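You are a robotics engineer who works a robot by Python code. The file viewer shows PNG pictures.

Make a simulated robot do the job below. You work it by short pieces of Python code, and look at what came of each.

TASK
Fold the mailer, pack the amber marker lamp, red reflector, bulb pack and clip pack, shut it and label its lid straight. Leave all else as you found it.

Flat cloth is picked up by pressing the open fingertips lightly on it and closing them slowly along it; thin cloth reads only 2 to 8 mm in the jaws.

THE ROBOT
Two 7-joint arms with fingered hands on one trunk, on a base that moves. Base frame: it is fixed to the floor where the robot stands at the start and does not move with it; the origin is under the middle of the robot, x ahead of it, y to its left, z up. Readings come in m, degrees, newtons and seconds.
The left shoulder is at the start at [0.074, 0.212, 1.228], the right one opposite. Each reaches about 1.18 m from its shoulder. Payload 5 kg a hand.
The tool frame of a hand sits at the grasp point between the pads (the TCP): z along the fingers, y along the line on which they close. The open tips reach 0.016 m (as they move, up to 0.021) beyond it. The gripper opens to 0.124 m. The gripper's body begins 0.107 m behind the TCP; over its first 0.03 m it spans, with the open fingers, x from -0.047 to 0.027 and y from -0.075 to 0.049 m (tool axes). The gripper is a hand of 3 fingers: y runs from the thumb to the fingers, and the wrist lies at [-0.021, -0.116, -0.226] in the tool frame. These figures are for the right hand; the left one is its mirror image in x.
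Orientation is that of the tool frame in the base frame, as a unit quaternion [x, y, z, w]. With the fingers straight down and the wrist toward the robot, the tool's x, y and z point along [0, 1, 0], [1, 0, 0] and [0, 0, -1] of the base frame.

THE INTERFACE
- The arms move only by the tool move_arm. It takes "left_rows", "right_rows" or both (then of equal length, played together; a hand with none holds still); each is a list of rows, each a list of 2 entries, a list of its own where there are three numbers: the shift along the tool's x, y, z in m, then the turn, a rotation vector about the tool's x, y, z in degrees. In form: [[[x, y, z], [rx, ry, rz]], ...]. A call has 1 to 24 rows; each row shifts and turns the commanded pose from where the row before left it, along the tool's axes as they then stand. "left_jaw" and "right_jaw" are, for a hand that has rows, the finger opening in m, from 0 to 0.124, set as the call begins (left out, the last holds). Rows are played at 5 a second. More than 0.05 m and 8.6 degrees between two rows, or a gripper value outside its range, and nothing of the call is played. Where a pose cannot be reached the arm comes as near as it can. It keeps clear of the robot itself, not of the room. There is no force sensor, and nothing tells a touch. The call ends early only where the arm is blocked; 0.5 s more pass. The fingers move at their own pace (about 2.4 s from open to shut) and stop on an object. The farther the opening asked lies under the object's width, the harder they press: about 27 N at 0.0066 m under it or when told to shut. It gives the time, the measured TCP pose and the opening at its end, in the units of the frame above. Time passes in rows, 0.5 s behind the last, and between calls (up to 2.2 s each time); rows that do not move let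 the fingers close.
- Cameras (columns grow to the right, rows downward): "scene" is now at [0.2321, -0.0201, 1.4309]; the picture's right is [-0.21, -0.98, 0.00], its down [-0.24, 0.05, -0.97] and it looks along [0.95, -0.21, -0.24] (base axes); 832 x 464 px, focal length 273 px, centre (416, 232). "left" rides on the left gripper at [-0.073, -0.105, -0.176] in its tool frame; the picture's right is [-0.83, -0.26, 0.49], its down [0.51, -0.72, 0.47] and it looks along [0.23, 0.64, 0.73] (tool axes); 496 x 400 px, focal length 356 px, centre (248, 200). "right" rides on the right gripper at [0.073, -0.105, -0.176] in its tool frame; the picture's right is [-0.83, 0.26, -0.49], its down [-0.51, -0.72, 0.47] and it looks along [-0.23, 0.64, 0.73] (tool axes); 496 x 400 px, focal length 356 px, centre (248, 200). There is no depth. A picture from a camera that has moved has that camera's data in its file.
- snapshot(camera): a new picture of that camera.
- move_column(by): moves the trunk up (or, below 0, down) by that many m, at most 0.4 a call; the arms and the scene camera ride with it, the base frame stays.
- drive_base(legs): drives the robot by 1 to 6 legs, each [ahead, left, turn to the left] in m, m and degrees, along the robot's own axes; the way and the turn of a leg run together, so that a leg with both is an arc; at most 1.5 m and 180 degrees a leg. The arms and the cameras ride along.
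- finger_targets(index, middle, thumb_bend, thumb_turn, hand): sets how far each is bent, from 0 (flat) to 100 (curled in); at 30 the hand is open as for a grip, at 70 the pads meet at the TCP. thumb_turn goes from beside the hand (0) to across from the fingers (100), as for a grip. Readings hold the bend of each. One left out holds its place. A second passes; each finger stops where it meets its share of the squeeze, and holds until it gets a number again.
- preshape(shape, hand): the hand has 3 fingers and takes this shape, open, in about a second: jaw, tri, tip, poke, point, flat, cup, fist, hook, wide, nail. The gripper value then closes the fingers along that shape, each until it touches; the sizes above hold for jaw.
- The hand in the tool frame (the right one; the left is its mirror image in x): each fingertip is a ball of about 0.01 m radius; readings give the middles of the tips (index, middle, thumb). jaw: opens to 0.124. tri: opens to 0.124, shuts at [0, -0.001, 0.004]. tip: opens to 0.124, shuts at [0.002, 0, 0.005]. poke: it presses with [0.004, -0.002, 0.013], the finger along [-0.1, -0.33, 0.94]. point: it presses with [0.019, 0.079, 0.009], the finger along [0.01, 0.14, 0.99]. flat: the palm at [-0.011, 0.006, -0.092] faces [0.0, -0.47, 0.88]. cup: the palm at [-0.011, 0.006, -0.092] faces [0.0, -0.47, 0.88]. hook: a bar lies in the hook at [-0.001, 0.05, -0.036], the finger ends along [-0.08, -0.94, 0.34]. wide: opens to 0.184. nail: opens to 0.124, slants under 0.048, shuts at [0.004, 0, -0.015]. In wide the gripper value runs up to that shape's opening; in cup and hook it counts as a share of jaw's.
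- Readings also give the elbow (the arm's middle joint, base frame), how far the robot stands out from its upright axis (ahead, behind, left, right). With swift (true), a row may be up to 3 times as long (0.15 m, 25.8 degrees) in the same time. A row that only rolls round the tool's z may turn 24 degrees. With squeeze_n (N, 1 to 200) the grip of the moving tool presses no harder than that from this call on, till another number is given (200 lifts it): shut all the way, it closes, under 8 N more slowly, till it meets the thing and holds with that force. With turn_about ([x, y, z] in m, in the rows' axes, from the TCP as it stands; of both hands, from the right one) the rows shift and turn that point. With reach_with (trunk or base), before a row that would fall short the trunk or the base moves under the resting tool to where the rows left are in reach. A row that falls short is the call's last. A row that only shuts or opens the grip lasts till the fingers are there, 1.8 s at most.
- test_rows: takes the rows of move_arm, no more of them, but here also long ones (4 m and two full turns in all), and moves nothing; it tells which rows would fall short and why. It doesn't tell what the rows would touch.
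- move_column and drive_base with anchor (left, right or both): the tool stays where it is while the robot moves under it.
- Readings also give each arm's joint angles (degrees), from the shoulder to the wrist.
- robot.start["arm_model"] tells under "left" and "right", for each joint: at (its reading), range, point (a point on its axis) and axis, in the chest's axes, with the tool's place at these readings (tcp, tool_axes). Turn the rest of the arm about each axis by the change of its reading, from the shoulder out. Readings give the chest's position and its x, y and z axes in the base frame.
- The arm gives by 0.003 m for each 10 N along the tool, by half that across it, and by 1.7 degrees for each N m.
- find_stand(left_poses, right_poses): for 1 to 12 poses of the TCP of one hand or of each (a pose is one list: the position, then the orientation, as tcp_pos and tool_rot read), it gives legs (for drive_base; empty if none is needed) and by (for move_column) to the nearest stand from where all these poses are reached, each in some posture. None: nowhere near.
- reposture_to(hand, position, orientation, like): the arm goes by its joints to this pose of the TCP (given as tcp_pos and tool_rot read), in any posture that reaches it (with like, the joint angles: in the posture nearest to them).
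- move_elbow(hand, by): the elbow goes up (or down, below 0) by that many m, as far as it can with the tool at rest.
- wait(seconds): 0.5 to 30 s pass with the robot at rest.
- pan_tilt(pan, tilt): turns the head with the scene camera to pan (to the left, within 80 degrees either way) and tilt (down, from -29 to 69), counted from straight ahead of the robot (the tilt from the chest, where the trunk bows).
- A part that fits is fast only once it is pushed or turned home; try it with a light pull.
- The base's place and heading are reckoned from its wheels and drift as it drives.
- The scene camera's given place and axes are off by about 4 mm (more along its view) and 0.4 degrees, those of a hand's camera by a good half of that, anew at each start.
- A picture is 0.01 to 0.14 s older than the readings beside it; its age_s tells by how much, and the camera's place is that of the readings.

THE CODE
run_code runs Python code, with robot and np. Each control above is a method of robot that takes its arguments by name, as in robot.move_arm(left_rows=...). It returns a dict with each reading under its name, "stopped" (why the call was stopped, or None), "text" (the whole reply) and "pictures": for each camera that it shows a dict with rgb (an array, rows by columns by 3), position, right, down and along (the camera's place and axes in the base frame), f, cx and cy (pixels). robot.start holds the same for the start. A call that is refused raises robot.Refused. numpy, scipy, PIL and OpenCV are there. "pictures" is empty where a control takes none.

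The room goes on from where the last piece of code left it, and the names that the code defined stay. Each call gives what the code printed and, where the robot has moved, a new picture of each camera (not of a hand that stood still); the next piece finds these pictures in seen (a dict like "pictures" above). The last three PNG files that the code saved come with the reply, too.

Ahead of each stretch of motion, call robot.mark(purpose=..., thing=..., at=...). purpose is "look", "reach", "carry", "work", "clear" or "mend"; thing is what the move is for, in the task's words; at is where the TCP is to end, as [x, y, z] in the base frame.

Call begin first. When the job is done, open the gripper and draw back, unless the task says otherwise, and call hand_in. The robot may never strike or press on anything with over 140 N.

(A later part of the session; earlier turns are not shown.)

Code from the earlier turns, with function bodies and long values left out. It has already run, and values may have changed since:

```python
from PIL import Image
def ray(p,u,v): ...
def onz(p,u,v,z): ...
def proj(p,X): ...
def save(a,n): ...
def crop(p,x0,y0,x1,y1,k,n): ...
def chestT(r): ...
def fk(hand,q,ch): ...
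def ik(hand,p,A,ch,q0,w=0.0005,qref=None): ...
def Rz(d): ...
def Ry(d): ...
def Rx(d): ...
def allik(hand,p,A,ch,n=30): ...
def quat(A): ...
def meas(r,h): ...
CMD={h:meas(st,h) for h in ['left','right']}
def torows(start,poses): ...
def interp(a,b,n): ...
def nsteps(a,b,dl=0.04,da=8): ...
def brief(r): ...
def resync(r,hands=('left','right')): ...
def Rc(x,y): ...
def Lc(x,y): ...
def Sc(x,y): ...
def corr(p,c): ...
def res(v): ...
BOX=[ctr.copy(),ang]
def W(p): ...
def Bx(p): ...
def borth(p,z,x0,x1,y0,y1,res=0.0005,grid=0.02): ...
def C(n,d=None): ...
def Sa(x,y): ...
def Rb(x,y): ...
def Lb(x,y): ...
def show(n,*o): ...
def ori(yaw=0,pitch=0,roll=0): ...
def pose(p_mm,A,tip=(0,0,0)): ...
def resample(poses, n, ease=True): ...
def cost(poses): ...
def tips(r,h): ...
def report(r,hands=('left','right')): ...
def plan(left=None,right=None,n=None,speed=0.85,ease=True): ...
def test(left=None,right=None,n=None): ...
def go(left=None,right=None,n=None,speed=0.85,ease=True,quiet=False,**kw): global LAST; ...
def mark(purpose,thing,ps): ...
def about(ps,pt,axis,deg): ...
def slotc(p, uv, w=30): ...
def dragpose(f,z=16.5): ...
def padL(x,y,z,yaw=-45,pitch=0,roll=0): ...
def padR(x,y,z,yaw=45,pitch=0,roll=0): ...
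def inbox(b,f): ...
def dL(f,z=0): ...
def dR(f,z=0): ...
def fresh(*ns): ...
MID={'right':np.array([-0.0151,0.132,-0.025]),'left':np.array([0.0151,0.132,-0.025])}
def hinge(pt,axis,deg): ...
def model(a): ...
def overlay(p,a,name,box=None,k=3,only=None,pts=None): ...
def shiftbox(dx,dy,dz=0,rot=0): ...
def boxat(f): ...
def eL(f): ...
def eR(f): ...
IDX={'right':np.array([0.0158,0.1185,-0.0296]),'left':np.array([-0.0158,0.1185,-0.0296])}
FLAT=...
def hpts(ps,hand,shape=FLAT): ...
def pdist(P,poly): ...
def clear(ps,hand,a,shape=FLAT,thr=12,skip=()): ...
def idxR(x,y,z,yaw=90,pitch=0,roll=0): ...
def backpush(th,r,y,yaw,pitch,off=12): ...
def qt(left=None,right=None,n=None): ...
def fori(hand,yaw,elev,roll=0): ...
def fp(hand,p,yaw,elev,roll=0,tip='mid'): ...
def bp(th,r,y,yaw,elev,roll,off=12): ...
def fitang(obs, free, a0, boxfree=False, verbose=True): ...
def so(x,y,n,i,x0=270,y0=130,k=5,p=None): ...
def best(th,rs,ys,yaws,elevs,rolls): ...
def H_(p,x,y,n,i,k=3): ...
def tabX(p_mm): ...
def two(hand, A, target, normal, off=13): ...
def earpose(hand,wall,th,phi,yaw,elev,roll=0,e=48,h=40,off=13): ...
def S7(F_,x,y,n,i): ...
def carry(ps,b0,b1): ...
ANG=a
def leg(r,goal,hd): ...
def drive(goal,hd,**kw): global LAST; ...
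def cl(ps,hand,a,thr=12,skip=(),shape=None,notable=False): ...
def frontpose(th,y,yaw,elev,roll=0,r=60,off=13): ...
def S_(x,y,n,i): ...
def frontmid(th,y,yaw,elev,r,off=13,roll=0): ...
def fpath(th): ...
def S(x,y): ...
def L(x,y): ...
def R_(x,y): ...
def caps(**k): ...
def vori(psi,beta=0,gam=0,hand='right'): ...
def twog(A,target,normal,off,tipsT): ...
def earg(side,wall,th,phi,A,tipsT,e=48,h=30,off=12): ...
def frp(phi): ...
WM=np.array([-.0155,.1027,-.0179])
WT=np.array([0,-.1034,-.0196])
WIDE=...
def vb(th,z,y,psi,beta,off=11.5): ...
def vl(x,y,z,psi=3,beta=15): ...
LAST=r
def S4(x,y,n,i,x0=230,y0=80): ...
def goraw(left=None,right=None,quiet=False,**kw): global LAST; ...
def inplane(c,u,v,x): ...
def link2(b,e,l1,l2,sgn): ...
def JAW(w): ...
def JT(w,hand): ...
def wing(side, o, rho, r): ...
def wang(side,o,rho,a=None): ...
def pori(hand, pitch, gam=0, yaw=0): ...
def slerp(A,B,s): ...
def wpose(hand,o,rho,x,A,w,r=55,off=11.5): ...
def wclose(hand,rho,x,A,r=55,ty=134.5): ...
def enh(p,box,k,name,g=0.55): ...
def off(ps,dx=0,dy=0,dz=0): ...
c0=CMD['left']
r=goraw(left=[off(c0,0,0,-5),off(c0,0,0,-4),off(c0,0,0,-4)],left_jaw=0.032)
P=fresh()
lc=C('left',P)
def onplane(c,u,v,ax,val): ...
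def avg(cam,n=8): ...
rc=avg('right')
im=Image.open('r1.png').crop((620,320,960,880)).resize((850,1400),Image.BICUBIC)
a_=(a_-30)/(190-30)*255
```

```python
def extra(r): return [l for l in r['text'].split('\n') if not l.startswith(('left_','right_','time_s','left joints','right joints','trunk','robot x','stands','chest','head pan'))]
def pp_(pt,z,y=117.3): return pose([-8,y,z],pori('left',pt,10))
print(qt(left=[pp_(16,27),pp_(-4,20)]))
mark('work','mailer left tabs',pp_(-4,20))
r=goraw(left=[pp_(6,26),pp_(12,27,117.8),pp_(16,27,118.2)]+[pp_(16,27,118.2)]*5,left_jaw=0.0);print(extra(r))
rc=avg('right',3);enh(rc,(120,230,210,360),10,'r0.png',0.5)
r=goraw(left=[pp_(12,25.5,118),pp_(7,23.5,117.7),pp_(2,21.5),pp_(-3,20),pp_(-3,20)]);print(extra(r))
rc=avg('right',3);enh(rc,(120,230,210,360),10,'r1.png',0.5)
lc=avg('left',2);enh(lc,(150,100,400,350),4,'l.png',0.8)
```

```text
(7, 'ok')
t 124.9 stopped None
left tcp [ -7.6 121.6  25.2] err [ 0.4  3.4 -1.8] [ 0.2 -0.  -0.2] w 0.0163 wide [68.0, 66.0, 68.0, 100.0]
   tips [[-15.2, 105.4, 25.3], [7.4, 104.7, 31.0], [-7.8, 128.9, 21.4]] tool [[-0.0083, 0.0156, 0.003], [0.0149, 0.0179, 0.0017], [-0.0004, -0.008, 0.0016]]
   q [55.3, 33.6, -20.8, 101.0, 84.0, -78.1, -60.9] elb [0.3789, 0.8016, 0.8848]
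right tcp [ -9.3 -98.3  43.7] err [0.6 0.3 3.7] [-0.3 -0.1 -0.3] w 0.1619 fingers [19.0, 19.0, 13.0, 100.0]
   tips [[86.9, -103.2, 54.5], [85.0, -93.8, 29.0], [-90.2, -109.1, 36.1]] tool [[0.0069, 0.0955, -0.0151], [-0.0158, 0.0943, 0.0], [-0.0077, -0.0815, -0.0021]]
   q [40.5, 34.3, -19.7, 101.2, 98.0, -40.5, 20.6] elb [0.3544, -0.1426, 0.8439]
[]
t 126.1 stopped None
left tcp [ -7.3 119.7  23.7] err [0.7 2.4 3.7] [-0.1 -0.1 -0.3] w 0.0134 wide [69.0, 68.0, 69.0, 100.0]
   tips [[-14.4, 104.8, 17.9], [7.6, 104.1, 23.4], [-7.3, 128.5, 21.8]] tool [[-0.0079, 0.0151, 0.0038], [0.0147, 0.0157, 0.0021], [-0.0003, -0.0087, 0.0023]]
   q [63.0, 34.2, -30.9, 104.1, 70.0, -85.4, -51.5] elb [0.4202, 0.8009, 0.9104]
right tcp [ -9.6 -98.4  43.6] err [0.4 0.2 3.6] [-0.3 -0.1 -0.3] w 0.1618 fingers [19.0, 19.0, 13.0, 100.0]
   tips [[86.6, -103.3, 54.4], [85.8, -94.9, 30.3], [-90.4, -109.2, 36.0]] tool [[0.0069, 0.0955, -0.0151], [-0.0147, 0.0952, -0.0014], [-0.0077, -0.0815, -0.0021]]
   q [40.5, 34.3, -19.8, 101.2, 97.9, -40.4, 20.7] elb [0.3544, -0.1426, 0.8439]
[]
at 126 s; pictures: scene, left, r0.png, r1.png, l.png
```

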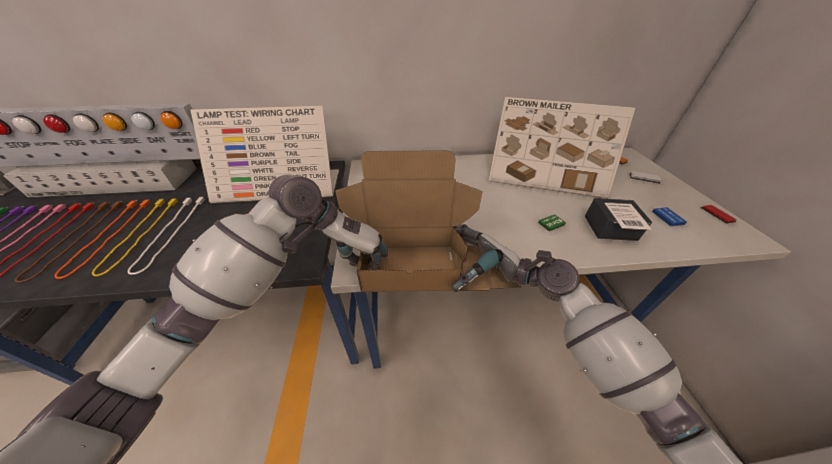

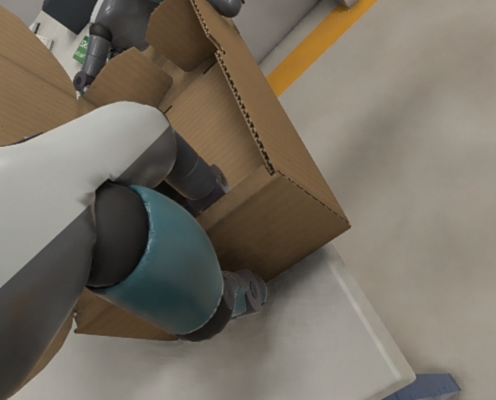

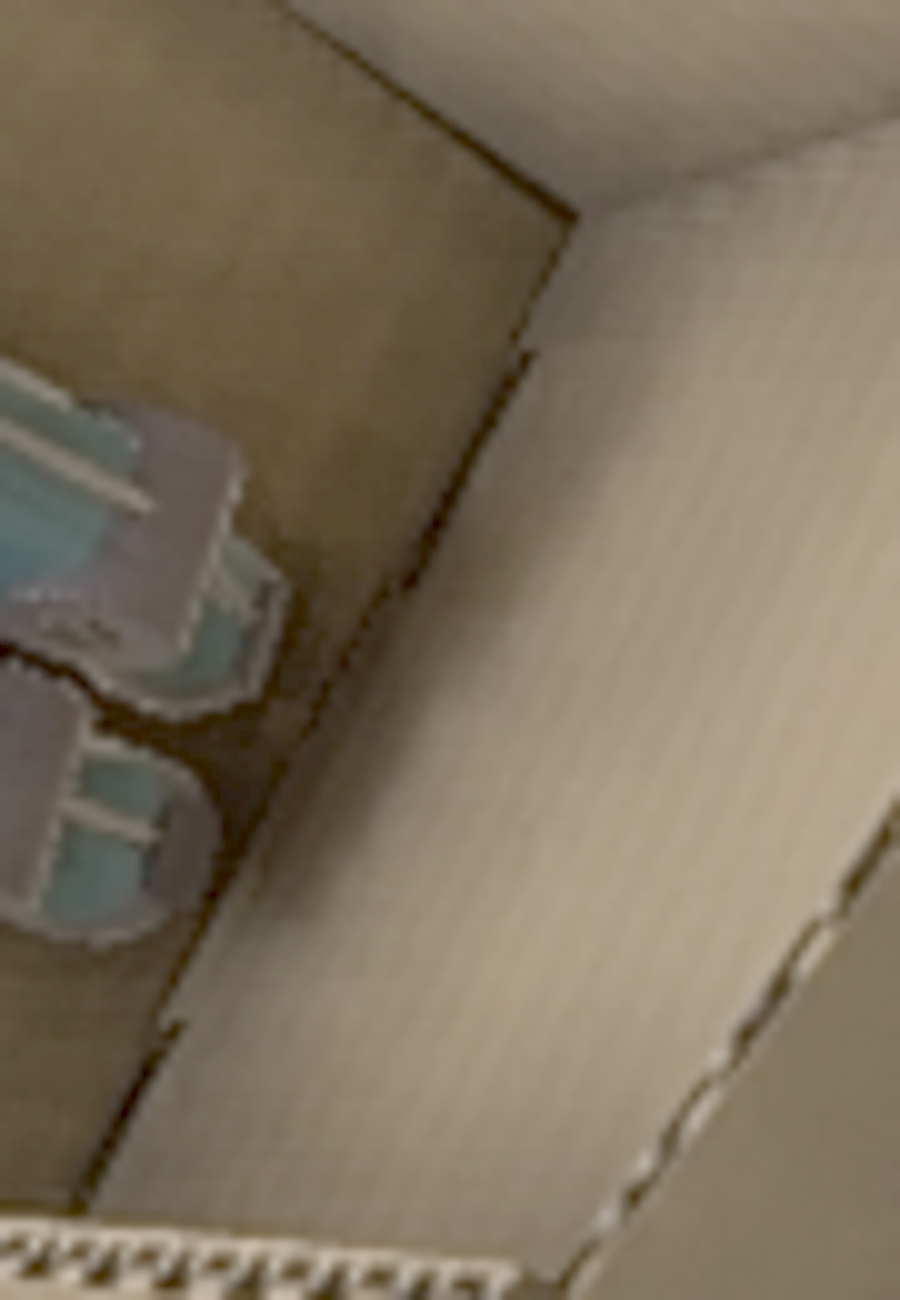

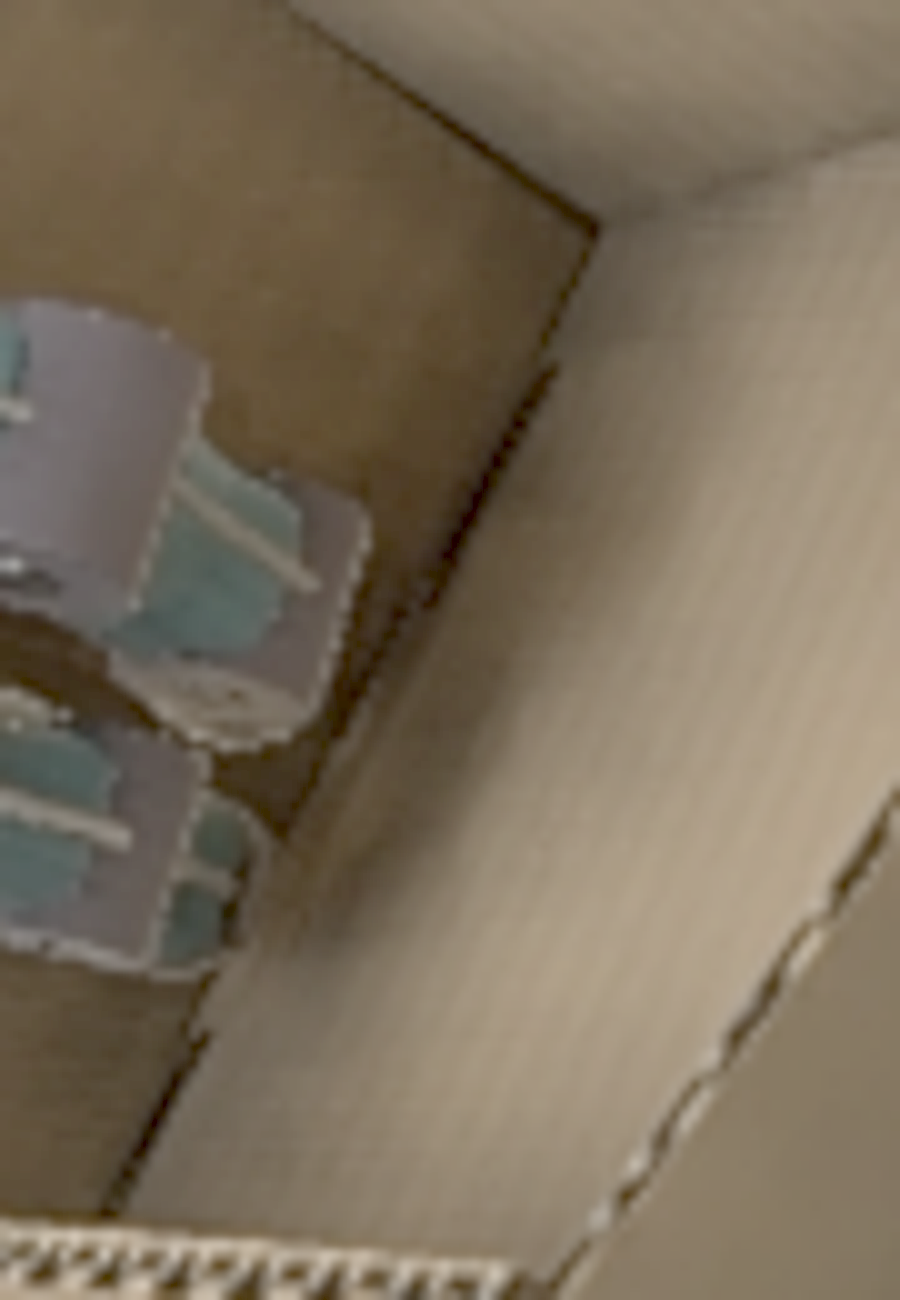

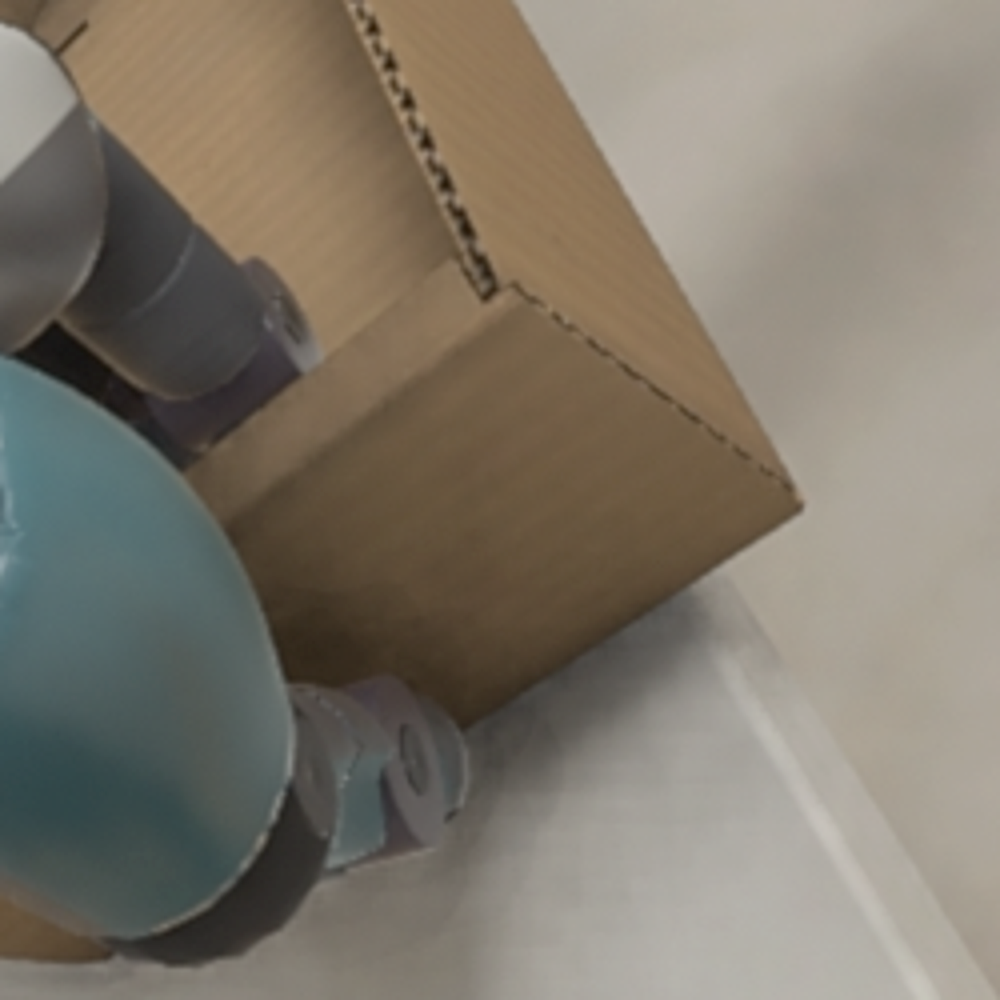

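```python
r=goraw(left=[pp_(-3,21.5),pp_(-3,23),pp_(-3,23.5)],left_jaw=0.026);print(extra(r))
rc=avg('right',3);enh(rc,(120,230,210,360),10,'r1.png',0.5)
lc=avg('left',2);enh(lc,(150,100,400,350),4,'l.png',0.8)
```

```text
t 127.1 stopped None
left tcp [ -9.5 118.6  22.4] err [-1.5  1.3 -1.1] [-0.1 -0.1 -0.1] w 0.0235 wide [63.0, 64.0, 65.0, 100.0]
   tips [[-16.6, 98.0, 16.5], [5.8, 98.2, 22.2], [-9.2, 135.9, 20.3]] tool [[-0.0078, 0.0208, 0.0036], [0.0152, 0.0204, 0.0018], [-0.0002, -0.0172, 0.003]]
   q [63.1, 34.0, -31.1, 104.2, 70.1, -85.6, -51.3] elb [0.4226, 0.7996, 0.9146]
right tcp [-10.  -96.5  42.2] err [-0.1  2.2  2.2] [-0.2 -0.1 -0.5] w 0.1617 fingers [19.0, 19.0, 13.0, 100.0]
   tips [[86.2, -101.1, 53.2], [85.4, -91.1, 28.9], [-90.8, -107.4, 34.5]] tool [[0.0069, 0.0955, -0.0151], [-0.0145, 0.0954, 0.0002], [-0.0077, -0.0815, -0.0021]]
   q [40.5, 34.3, -19.9, 101.3, 97.8, -40.4, 20.7] elb [0.3544, -0.1426, 0.8439]
[]
at 127 s; pictures: scene, left, r1.png, l.png
```

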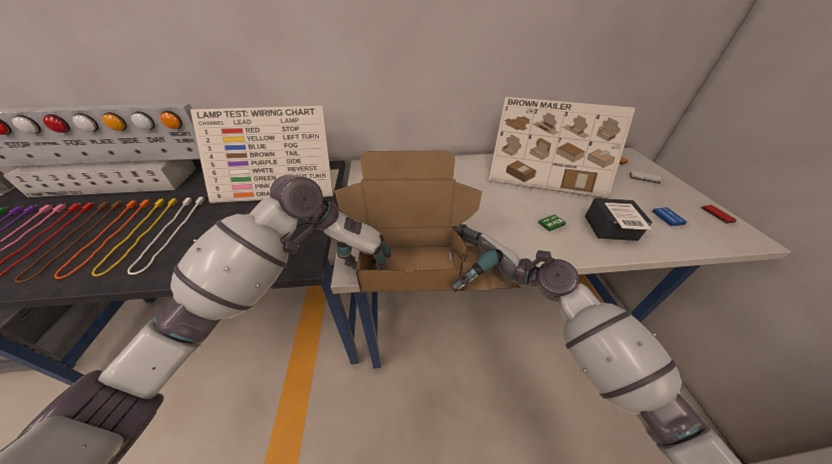

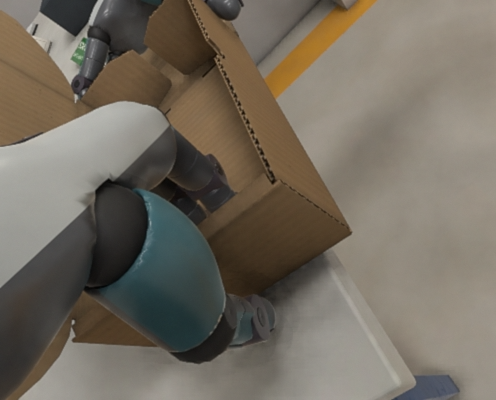

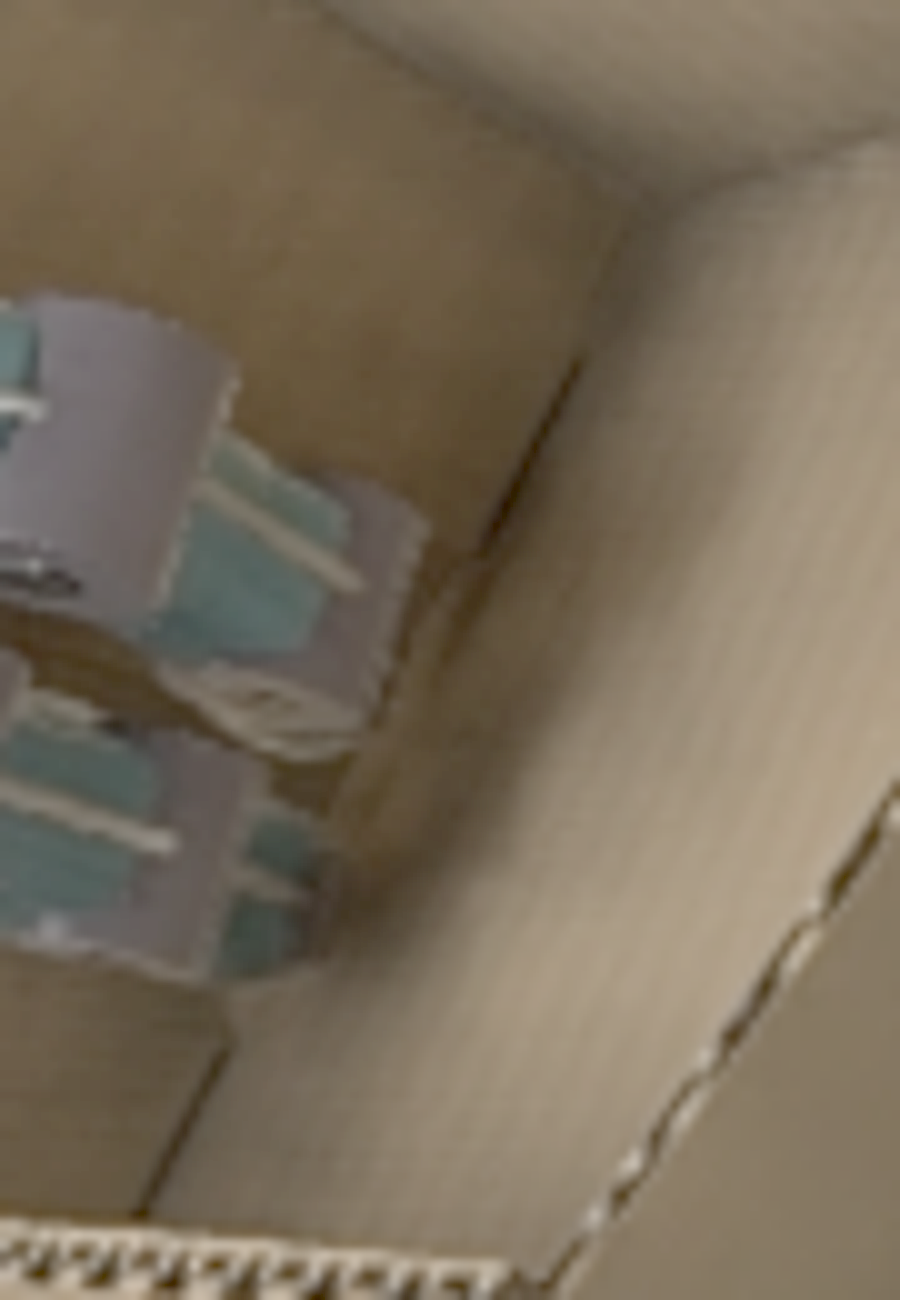

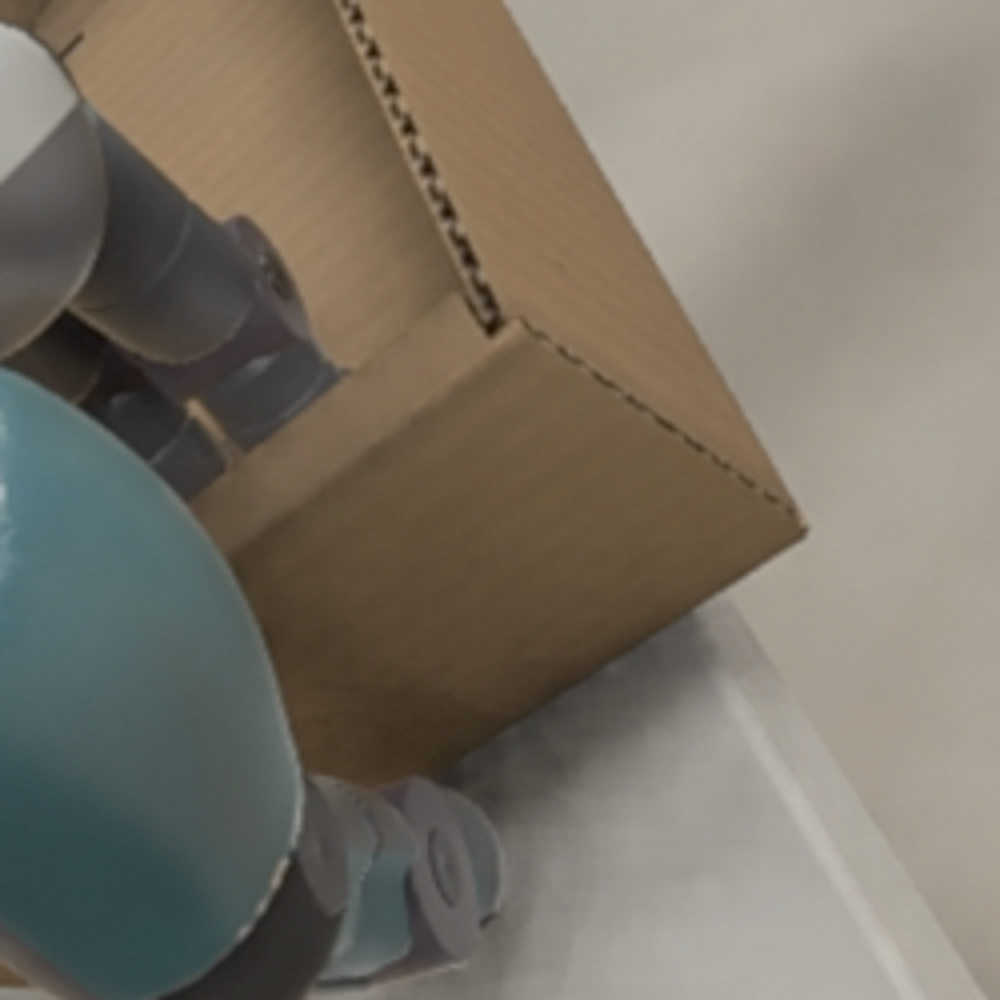

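```python
def handclear(pa,ha,sa,pb,hb,sb):
    Ha=hpts(pa,ha,sa);Hb=hpts(pb,hb,sb);out=[]
    for n,(P,r1) in Ha.items():
        for m,(Q,r2) in Hb.items():
            out.append((round((np.linalg.norm(P[:,None]-Q[None],axis=2)-r1[:,None]-r2[None]).min()),n,m))
    return sorted(out)[:3]
ANG.update(oL=90,sL=90,iL=90,front=91,back=91,eFL=90,eBL=90)
pin=pp_(0,22,118)
Ap=pori('right',8,42,0)
hov=pose([-58,116,112],Ap,WM);prs=pose([-58,116,89],Ap,WM)
c=CMD['right']
rp=[off(c,-3,-8,4),off(c,-3,-55,12),(off(c,-75,-70,60)[0],slerp(c[1],Ap,0.2)),pose([-85,-60,150],slerp(c[1],Ap,0.6),WM),pose([-75,70,135],Ap,WM),hov]
print(qt(right=rp+[prs,off(prs,0,0,-20)]))
P_,n=plan(None,rp)
for p in P_['right']: print((Bx(p[0]+p[1]@WM)*1000).round(),(Bx(p[0]+p[1]@WT)*1000).round(),cl(p,'right',ANG,shape=WIDE,thr=10),handclear(p,'right',WIDE,pin,'left',JAW(12))[0])
print(cl(prs,'right',ANG,shape=WIDE),handclear(prs,'right',WIDE,pin,'left',JAW(12)))
```

```text
(23, 'ok')
[  91. -134.   36.] [-114. -150.   51.] [(6, 'idx2', 'back'), (6, 'idx2', 'eBR')] (194, 'idx2', 'mid0')
[  87. -165.   46.] [-119. -184.   58.] [] (221, 'idx2', 'mid0')
[  68. -166.   70.] [-137. -192.   64.] [(9, 'idx2', 'dR')] (215, 'idx2', 'mid0')
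[  48. -165.   93.] [-155. -201.   71.] [] (211, 'idx2', 'mid0')
[  27. -163.  115.] [-172. -210.   79.] [] (208, 'idx2', 'mid0')
[  11. -155.  128.] [-181. -213.   78.] [] (199, 'idx2', 'mid0')
[  -1. -142.  135.] [-185. -211.   72.] [] (185, 'idx2', 'mid0')
[ -14. -128.  140.] [-189. -210.   67.] [] (173, 'idx2', 'mid0')
[ -28. -113.  144.] [-192. -209.   63.] [] (161, 'idx2', 'mid0')
[-42. -99. 147.] [-195. -207.   59.] [] (152, 'idx2', 'idx0')
[-58. -85. 149.] [-197. -206.   57.] [] (142, 'idx2', 'idx0')
[-73. -70. 150.] [-199. -204.   55.] [] (134, 'idx2', 'idx0')
[-85. -54. 151.] [-196. -200.   55.] [] (126, 'idx2', 'idx0')
[-83. -35. 152.] [-180. -192.   59.] [] (109, 'mid2', 'idx0')
[-82. -16. 152.] [-164. -184.   64.] [] (92, 'mid2', 'idx0')
[-81.   3. 151.] [-148. -175.   69.] [] (77, 'mid2', 'idx0')
[-80.  21. 149.] [-132. -165.   75.] [] (62, 'mid2', 'idx0')
[-79.  38. 145.] [-117. -155.   82.] [] (49, 'mid2', 'idx0')
[-77.  54. 141.] [-102. -144.   89.] [] (37, 'mid2', 'idx0')
[-75.  70. 135.] [ -88. -133.   97.] [] (28, 'mid2', 'idx0')
[-64. 100. 120.] [ -77. -103.   82.] [(-7, 'th2', 'front'), (6, 'th2', 'eFR')] (4, 'mid2', 'palmB')
[-58. 116. 112.] [-71. -87.  74.] [(-11, 'th2', 'front'), (2, 'th1', 'front'), (8, 'idx2', 'front'), (9, 'idx2', 'iL'), (9, 'idx2', 'oL'), (9, 'idx2', 'sL')] (-1, 'mid2', 'palmB')
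[(-12, 'th2', 'front'), (-9, 'idx2', 'front'), (-7, 'idx2', 'eFL'), (-6, 'idx2', 'iL'), (-6, 'idx2', 'sL'), (-5, 'idx2', 'oL')] [(9, 'mid2', 'palmB'), (12, 'mid1', 'palmB'), (22, 'mid1', 'th0')]
at 127 s; pictures: scene
```

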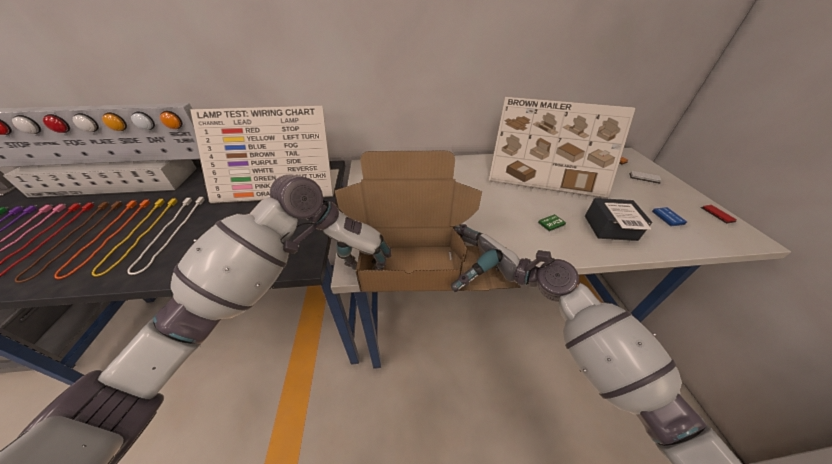

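```python
pin=pp_(0,22,118)
for yaw,el,ro,x in ((45,-30,-25,-52),(35,-32,-25,-52),(30,-35,-30,-55)):
    prs=fp('right',[x,116,89],yaw,el,ro)
    print(yaw,(Bx(prs[0]+prs[1]@IDX['right'])*1000).round(),cl(prs,'right',ANG),handclear(prs,'right',FLAT,pin,'left',JAW(12)),handclear(off(prs,-10,-8,18),'right',FLAT,pin,'left',JAW(12))[0])
prs=fp('right',[-53,116,89],35,-32,-25);hov=off(prs,-8,-5,14)
c=CMD['right']
free=(off(c,-85,-55,85)[0],slerp(c[1],prs[1],0.3))
rp1=[off(c,-3,-8,4),off(c,-3,-52,12),(off(c,-45,-62,45)[0],slerp(c[1],prs[1],0.1)),free]
rp2=[fp('right',[-85,0,150],33,-25,-45),off(prs,-30,-25,35),hov]
print(qt(right=rp1),qt(right=rp1+rp2+[prs,off(prs,0,0,-25)]))
P_,n=plan(None,rp1)
for p in P_['right']: print((Bx(p[0]+p[1]@WM)*1000).round(),(Bx(p[0]+p[1]@WT)*1000).round(),cl(p,'right',ANG,shape=WIDE,thr=10))
for p in resample([free]+rp2,9): print((Bx(p[0]+p[1]@MID['right'])*1000).round(),cl(p,'right',ANG,thr=10),handclear(p,'right',FLAT,pin,'left',JAW(12))[0])
```

```text
45 [-77. 132. 106.] [(2, 'mid', 'iL'), (2, 'mid', 'sL'), (3, 'mid', 'oL'), (5, 'mid', 'eFL')] [(4, 'mid', 'palmB'), (18, 'mid', 'idx0'), (19, 'mid', 'th0')] (2, 'mid', 'palmB')
35 [-74. 136. 106.] [(2, 'mid', 'iL'), (2, 'mid', 'sL'), (3, 'mid', 'oL'), (5, 'mid', 'eFL')] [(5, 'mid', 'palmB'), (15, 'idx', 'th0'), (19, 'mid', 'th0')] (2, 'mid', 'palmB')
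30 [-72. 138. 108.] [(2, 'mid', 'iL'), (2, 'mid', 'sL'), (3, 'mid', 'oL'), (5, 'mid', 'eFL'), (11, 'mid', 'front')] [(7, 'mid', 'palmB'), (12, 'idx', 'th0'), (18, 'idx', 'palmB')] (5, 'mid', 'palmB')
(6, 'ok') (15, 'ok')
[  91. -130.   35.] [-114. -147.   51.] [(5, 'idx2', 'back'), (5, 'idx2', 'eBR'), (9, 'mid2', 'back'), (9, 'mid2', 'eBR')]
[  88. -163.   44.] [-117. -180.   59.] []
[  60. -168.   67.] [-145. -189.   82.] []
[  37. -166.   91.] [-167. -191.  105.] []
[  20. -160.  110.] [-184. -191.  124.] []
[  10. -157.  121.] [-193. -190.  134.] []
[  23. -135.  128.] [] (182, 'idx', 'mid0')
[ -6. -98. 134.] [] (145, 'idx', 'mid0')
[-36. -62. 140.] [] (117, 'idx', 'mid0')
[-65. -25. 146.] [] (93, 'mid', 'idx0')
[-84.  10. 148.] [] (72, 'mid', 'idx0')
[-83.  42. 139.] [] (46, 'mid', 'idx0')
[-83.  75. 129.] [] (31, 'mid', 'idx0')
[-73. 100. 115.] [] (13, 'mid', 'palmB')
[-61. 111. 103.] [] (3, 'mid', 'palmB')
at 127 s; pictures: scene
```

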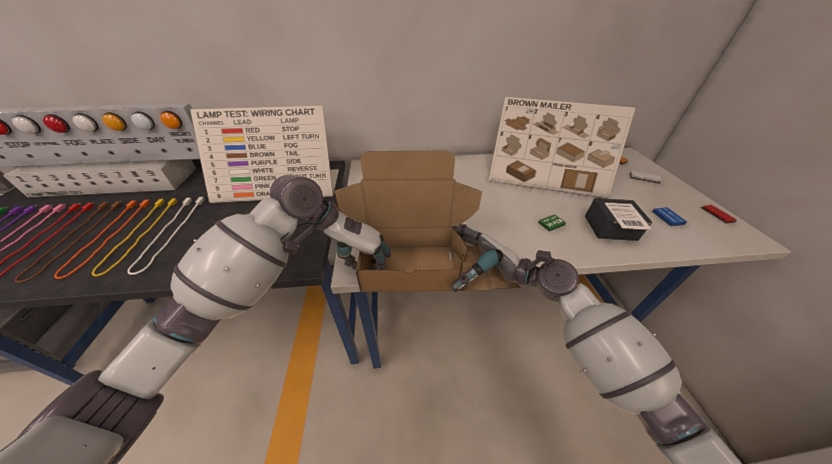

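```python
def pp_(pt,z,y=117.5,x=16,g=5): return pose([x,y,z],pori('left',pt,g))
mark('work','mailer left inner wall',pp_(0,21))
r=goraw(left=[pp_(-1,26,117.5,0,8),pp_(0,26,117.5,10,6),pp_(0,26)],quiet=True)
r=goraw(left=[pp_(0,26)],left_jaw=0.0,quiet=True)
r=goraw(left=[pp_(0,23.5),pp_(0,22)]);print(extra(r))
rc=avg('right',3);enh(rc,(120,230,210,360),10,'r0.png',0.5)
mark('clear','mailer walls',free)
r=goraw(right=[off(c,-2,0,2),off(c,-3,-2,3),off(c,-3,-4,4)],right_jaw=0.184,quiet=True)
r=go(right=rp1[1:],n=6,quiet=True)
r=robot.preshape(shape='flat',hand='right');LAST=r
report(r)
P=fresh();sc=C('scene',P);lc=C('left',P);rc=C('right',P)
overlay(sc,ANG,'s.png',(230,80,600,330),4)
overlay(lc,ANG,'l.png',None,2,only=('oL','sL','front','eFR','eBR'))
```

```text
t 130.4 stopped None
left tcp [ 17.  122.2  22.3] err [1.  4.7 0.3] [ 0.  -0.1 -0.1] w 0.0145 wide [69.0, 67.0, 68.0, 100.0]
   tips [[8.5, 107.4, 18.6], [32.9, 106.6, 20.9], [16.8, 130.5, 20.6]] tool [[-0.0088, 0.0148, 0.003], [0.0157, 0.0156, 0.0028], [-0.0004, -0.0083, 0.0017]]
   q [66.0, 31.9, -30.6, 96.2, 74.7, -87.5, -53.5] elb [0.4468, 0.7877, 0.9195]
right tcp [ -9.7 -98.1  43. ] err [0.2 0.5 3. ] [-0.3 -0.1 -0.3] w 0.1615 fingers [19.0, 19.0, 13.0, 100.0]
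   tips [[86.5, -103.0, 53.8], [85.7, -93.0, 29.5], [-90.6, -108.9, 35.4]] tool [[0.0069, 0.0955, -0.0151], [-0.0145, 0.0954, 0.0002], [-0.0077, -0.0815, -0.0021]]
   q [40.5, 34.3, -19.8, 101.3, 97.7, -40.3, 20.8] elb [0.3524, -0.1453, 0.8419]
[]
t 134.8 stopped None
left tcp [ 16.4 118.2  21.9] err [ 0.4  0.7 -0.1] [ 0.  -0.2  0.1] w 0.0148 wide [69.0, 67.0, 68.0, 100.0]
   tips [[7.8, 103.4, 18.2], [30.9, 102.3, 20.3], [16.3, 125.9, 20.2]] tool [[-0.0088, 0.0148, 0.003], [0.0144, 0.0159, 0.0028], [-0.0002, -0.0077, 0.0017]]
   q [66.2, 31.7, -30.6, 96.2, 74.8, -87.6, -53.5] elb [0.4479, 0.7853, 0.9216]
right tcp [ -95.4 -152.4  123.8] err [-0.5  1.2 -1.2] [-0.3  0.  -0.1] w 0.1188 flat [1.0, 0.0, 32.0, 19.0]
   tips [[22.8, -147.2, 153.2], [38.8, -155.5, 124.2], [-33.0, -156.2, 208.4]] tool [[0.0163, 0.1172, -0.0293], [-0.0145, 0.1312, -0.0245], [0.0653, 0.0611, -0.0554]]
   q [40.0, 52.4, -17.1, 119.3, 90.6, -46.4, 34.4] elb [0.3368, -0.2603, 0.9412]
at 135 s; pictures: scene, right, left, r0.png, s.png, l.png
```

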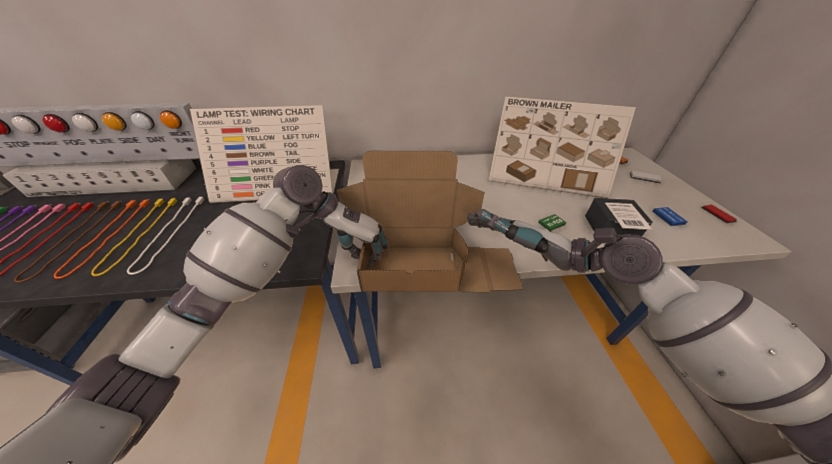

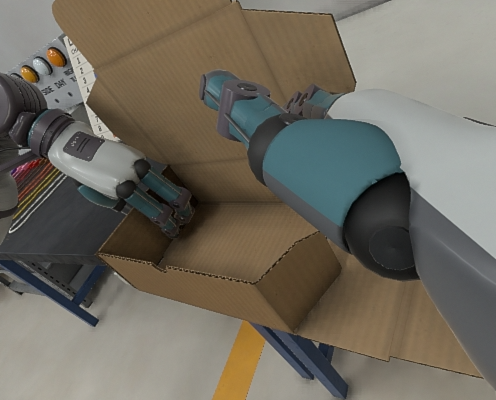

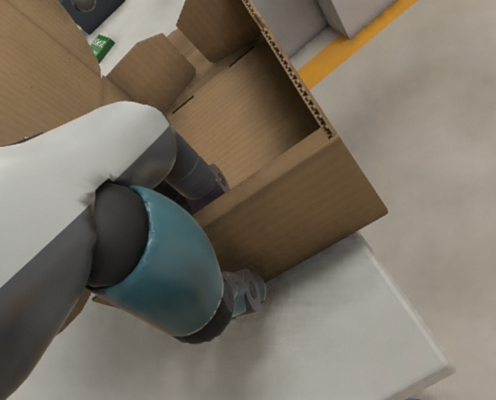

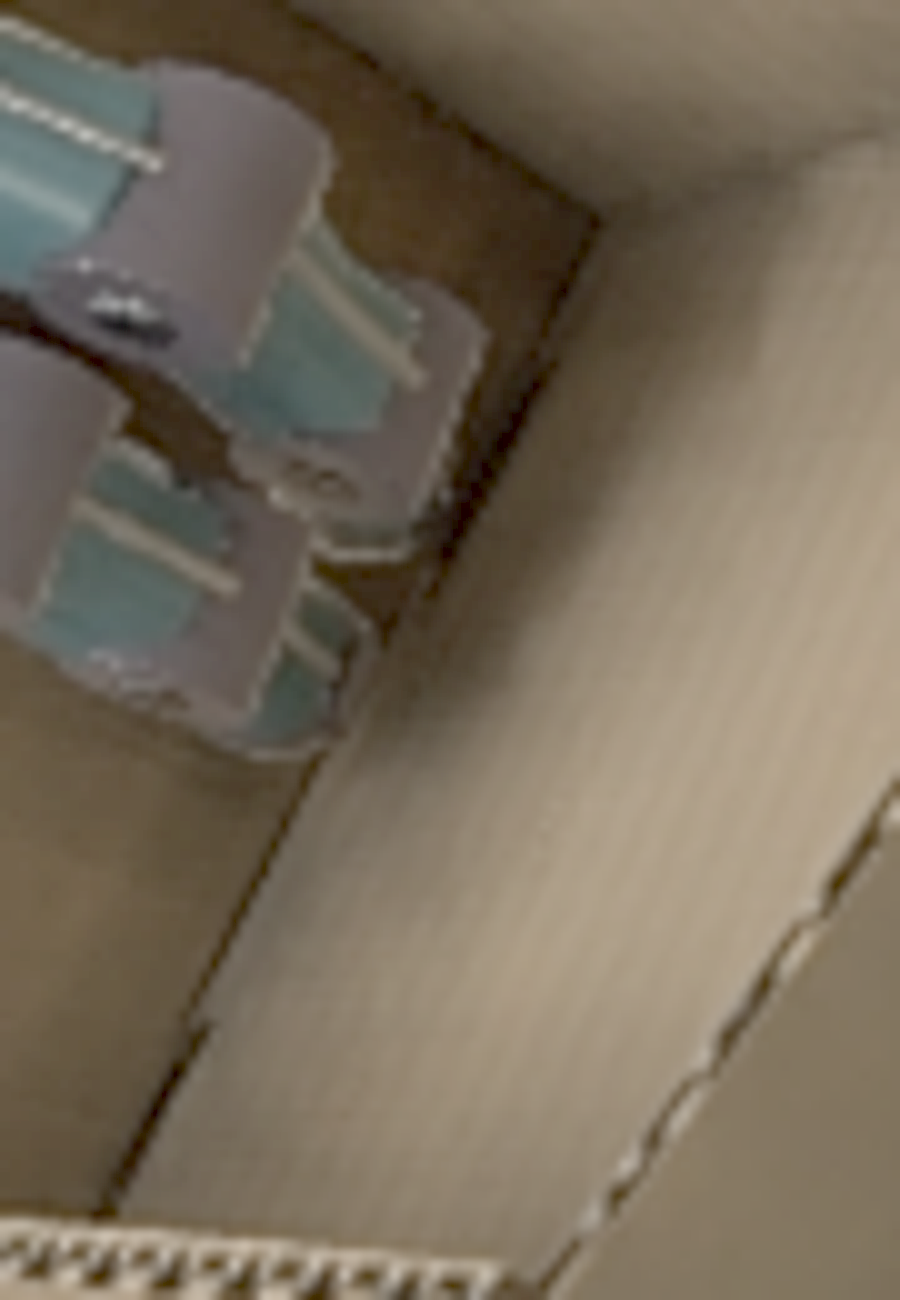

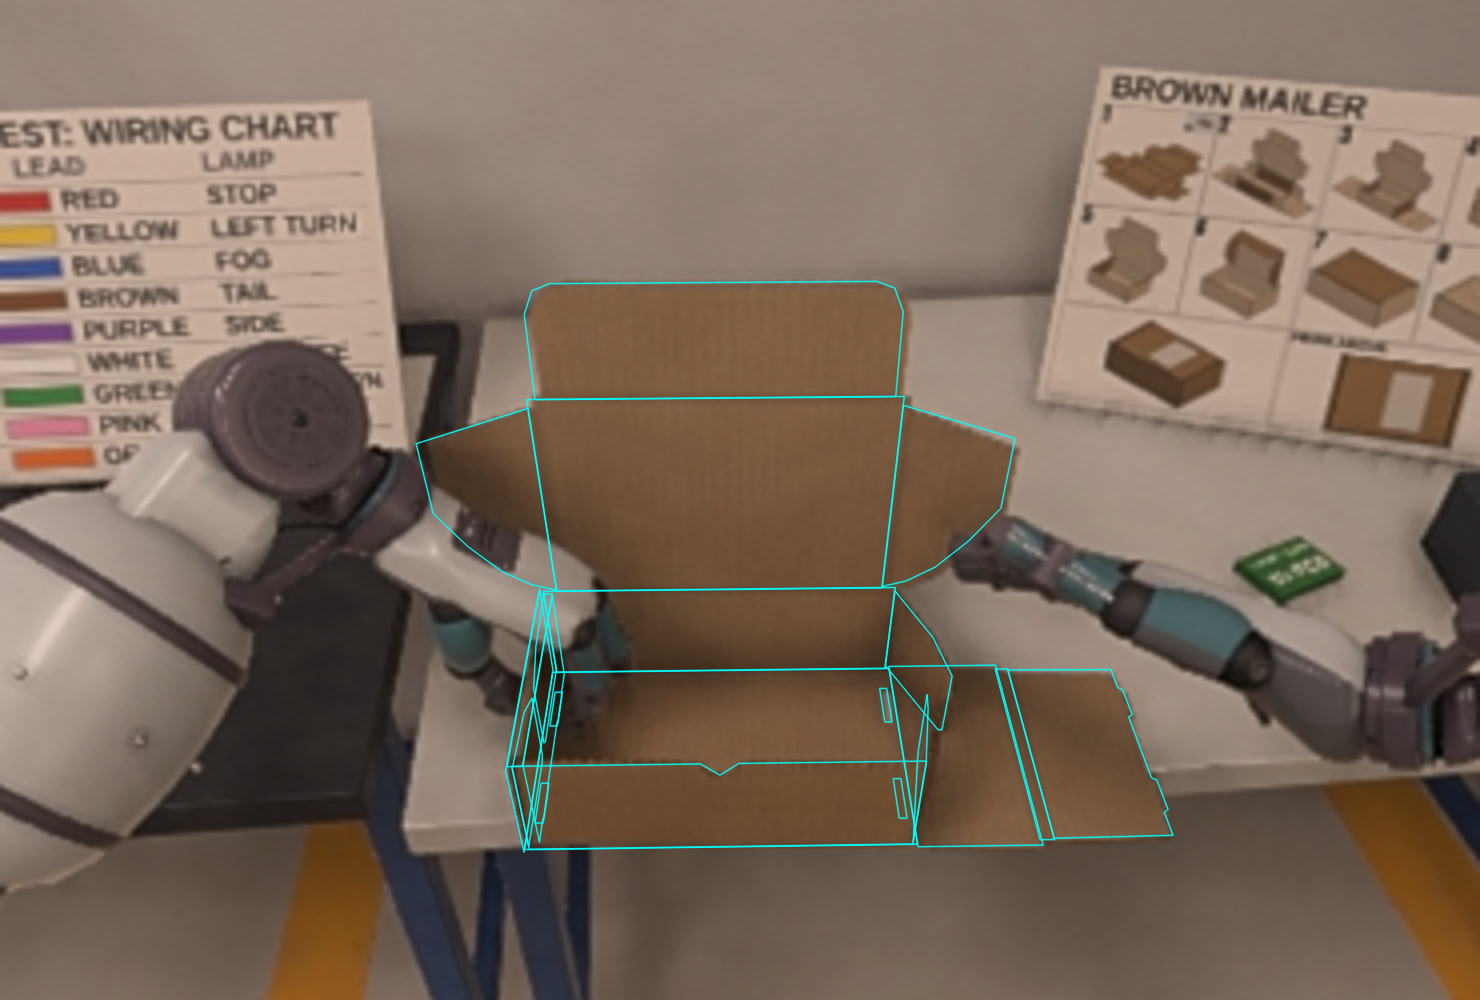

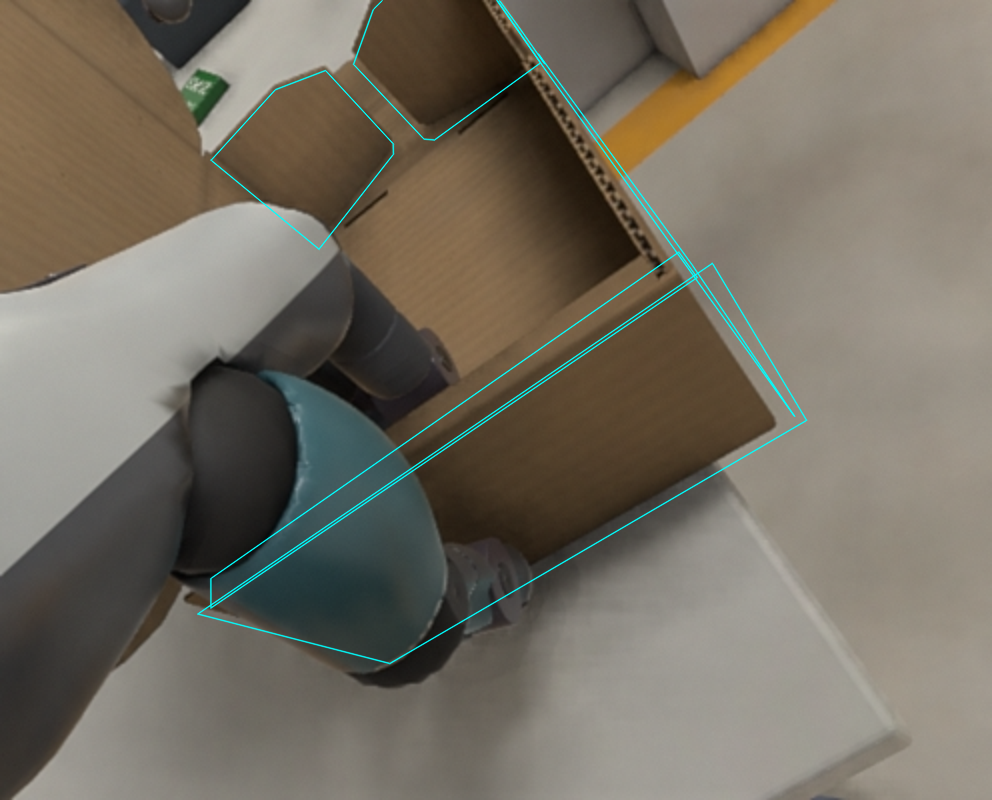

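```python
overlay(rc,ANG,'r.png',None,3)
obs=[H_(lc,777,424,'oL',0,2),H_(lc,680,275,'oL',1,2),H_(lc,187,600,'oL',2,2),H_(lc,346,227,'slotBR',3,2),H_(lc,387,192,'slotBR',2,2),H_(lc,461,133,'slotFR',2,2),
     S4(1176,836,'iR',1),S4(1116,672,'iR',10),S4(532,846,'oL',0),S4(905,284,'tuck',4),S4(550,284,'tuck',3)]
a2,b2=fitang(obs,['back','oL'],ANG,True)
```

```text
{'back': np.float64(92.7), 'oL': np.float64(89.8), 'dx': np.float64(3.6), 'dy': np.float64(-5.0), 'rot': np.float64(-1.3)} res [ 1.4 -0.4 -0.5 -1.2 -2.4  1.3 -0.1 -0.5  0.7 -0.6 -0.7 -0.3  0.8  0.5  1.1 -0.1 -0.4 -0.7 -3.8  0.8  2.6  0.6]
at 135 s; pictures: r.png
```

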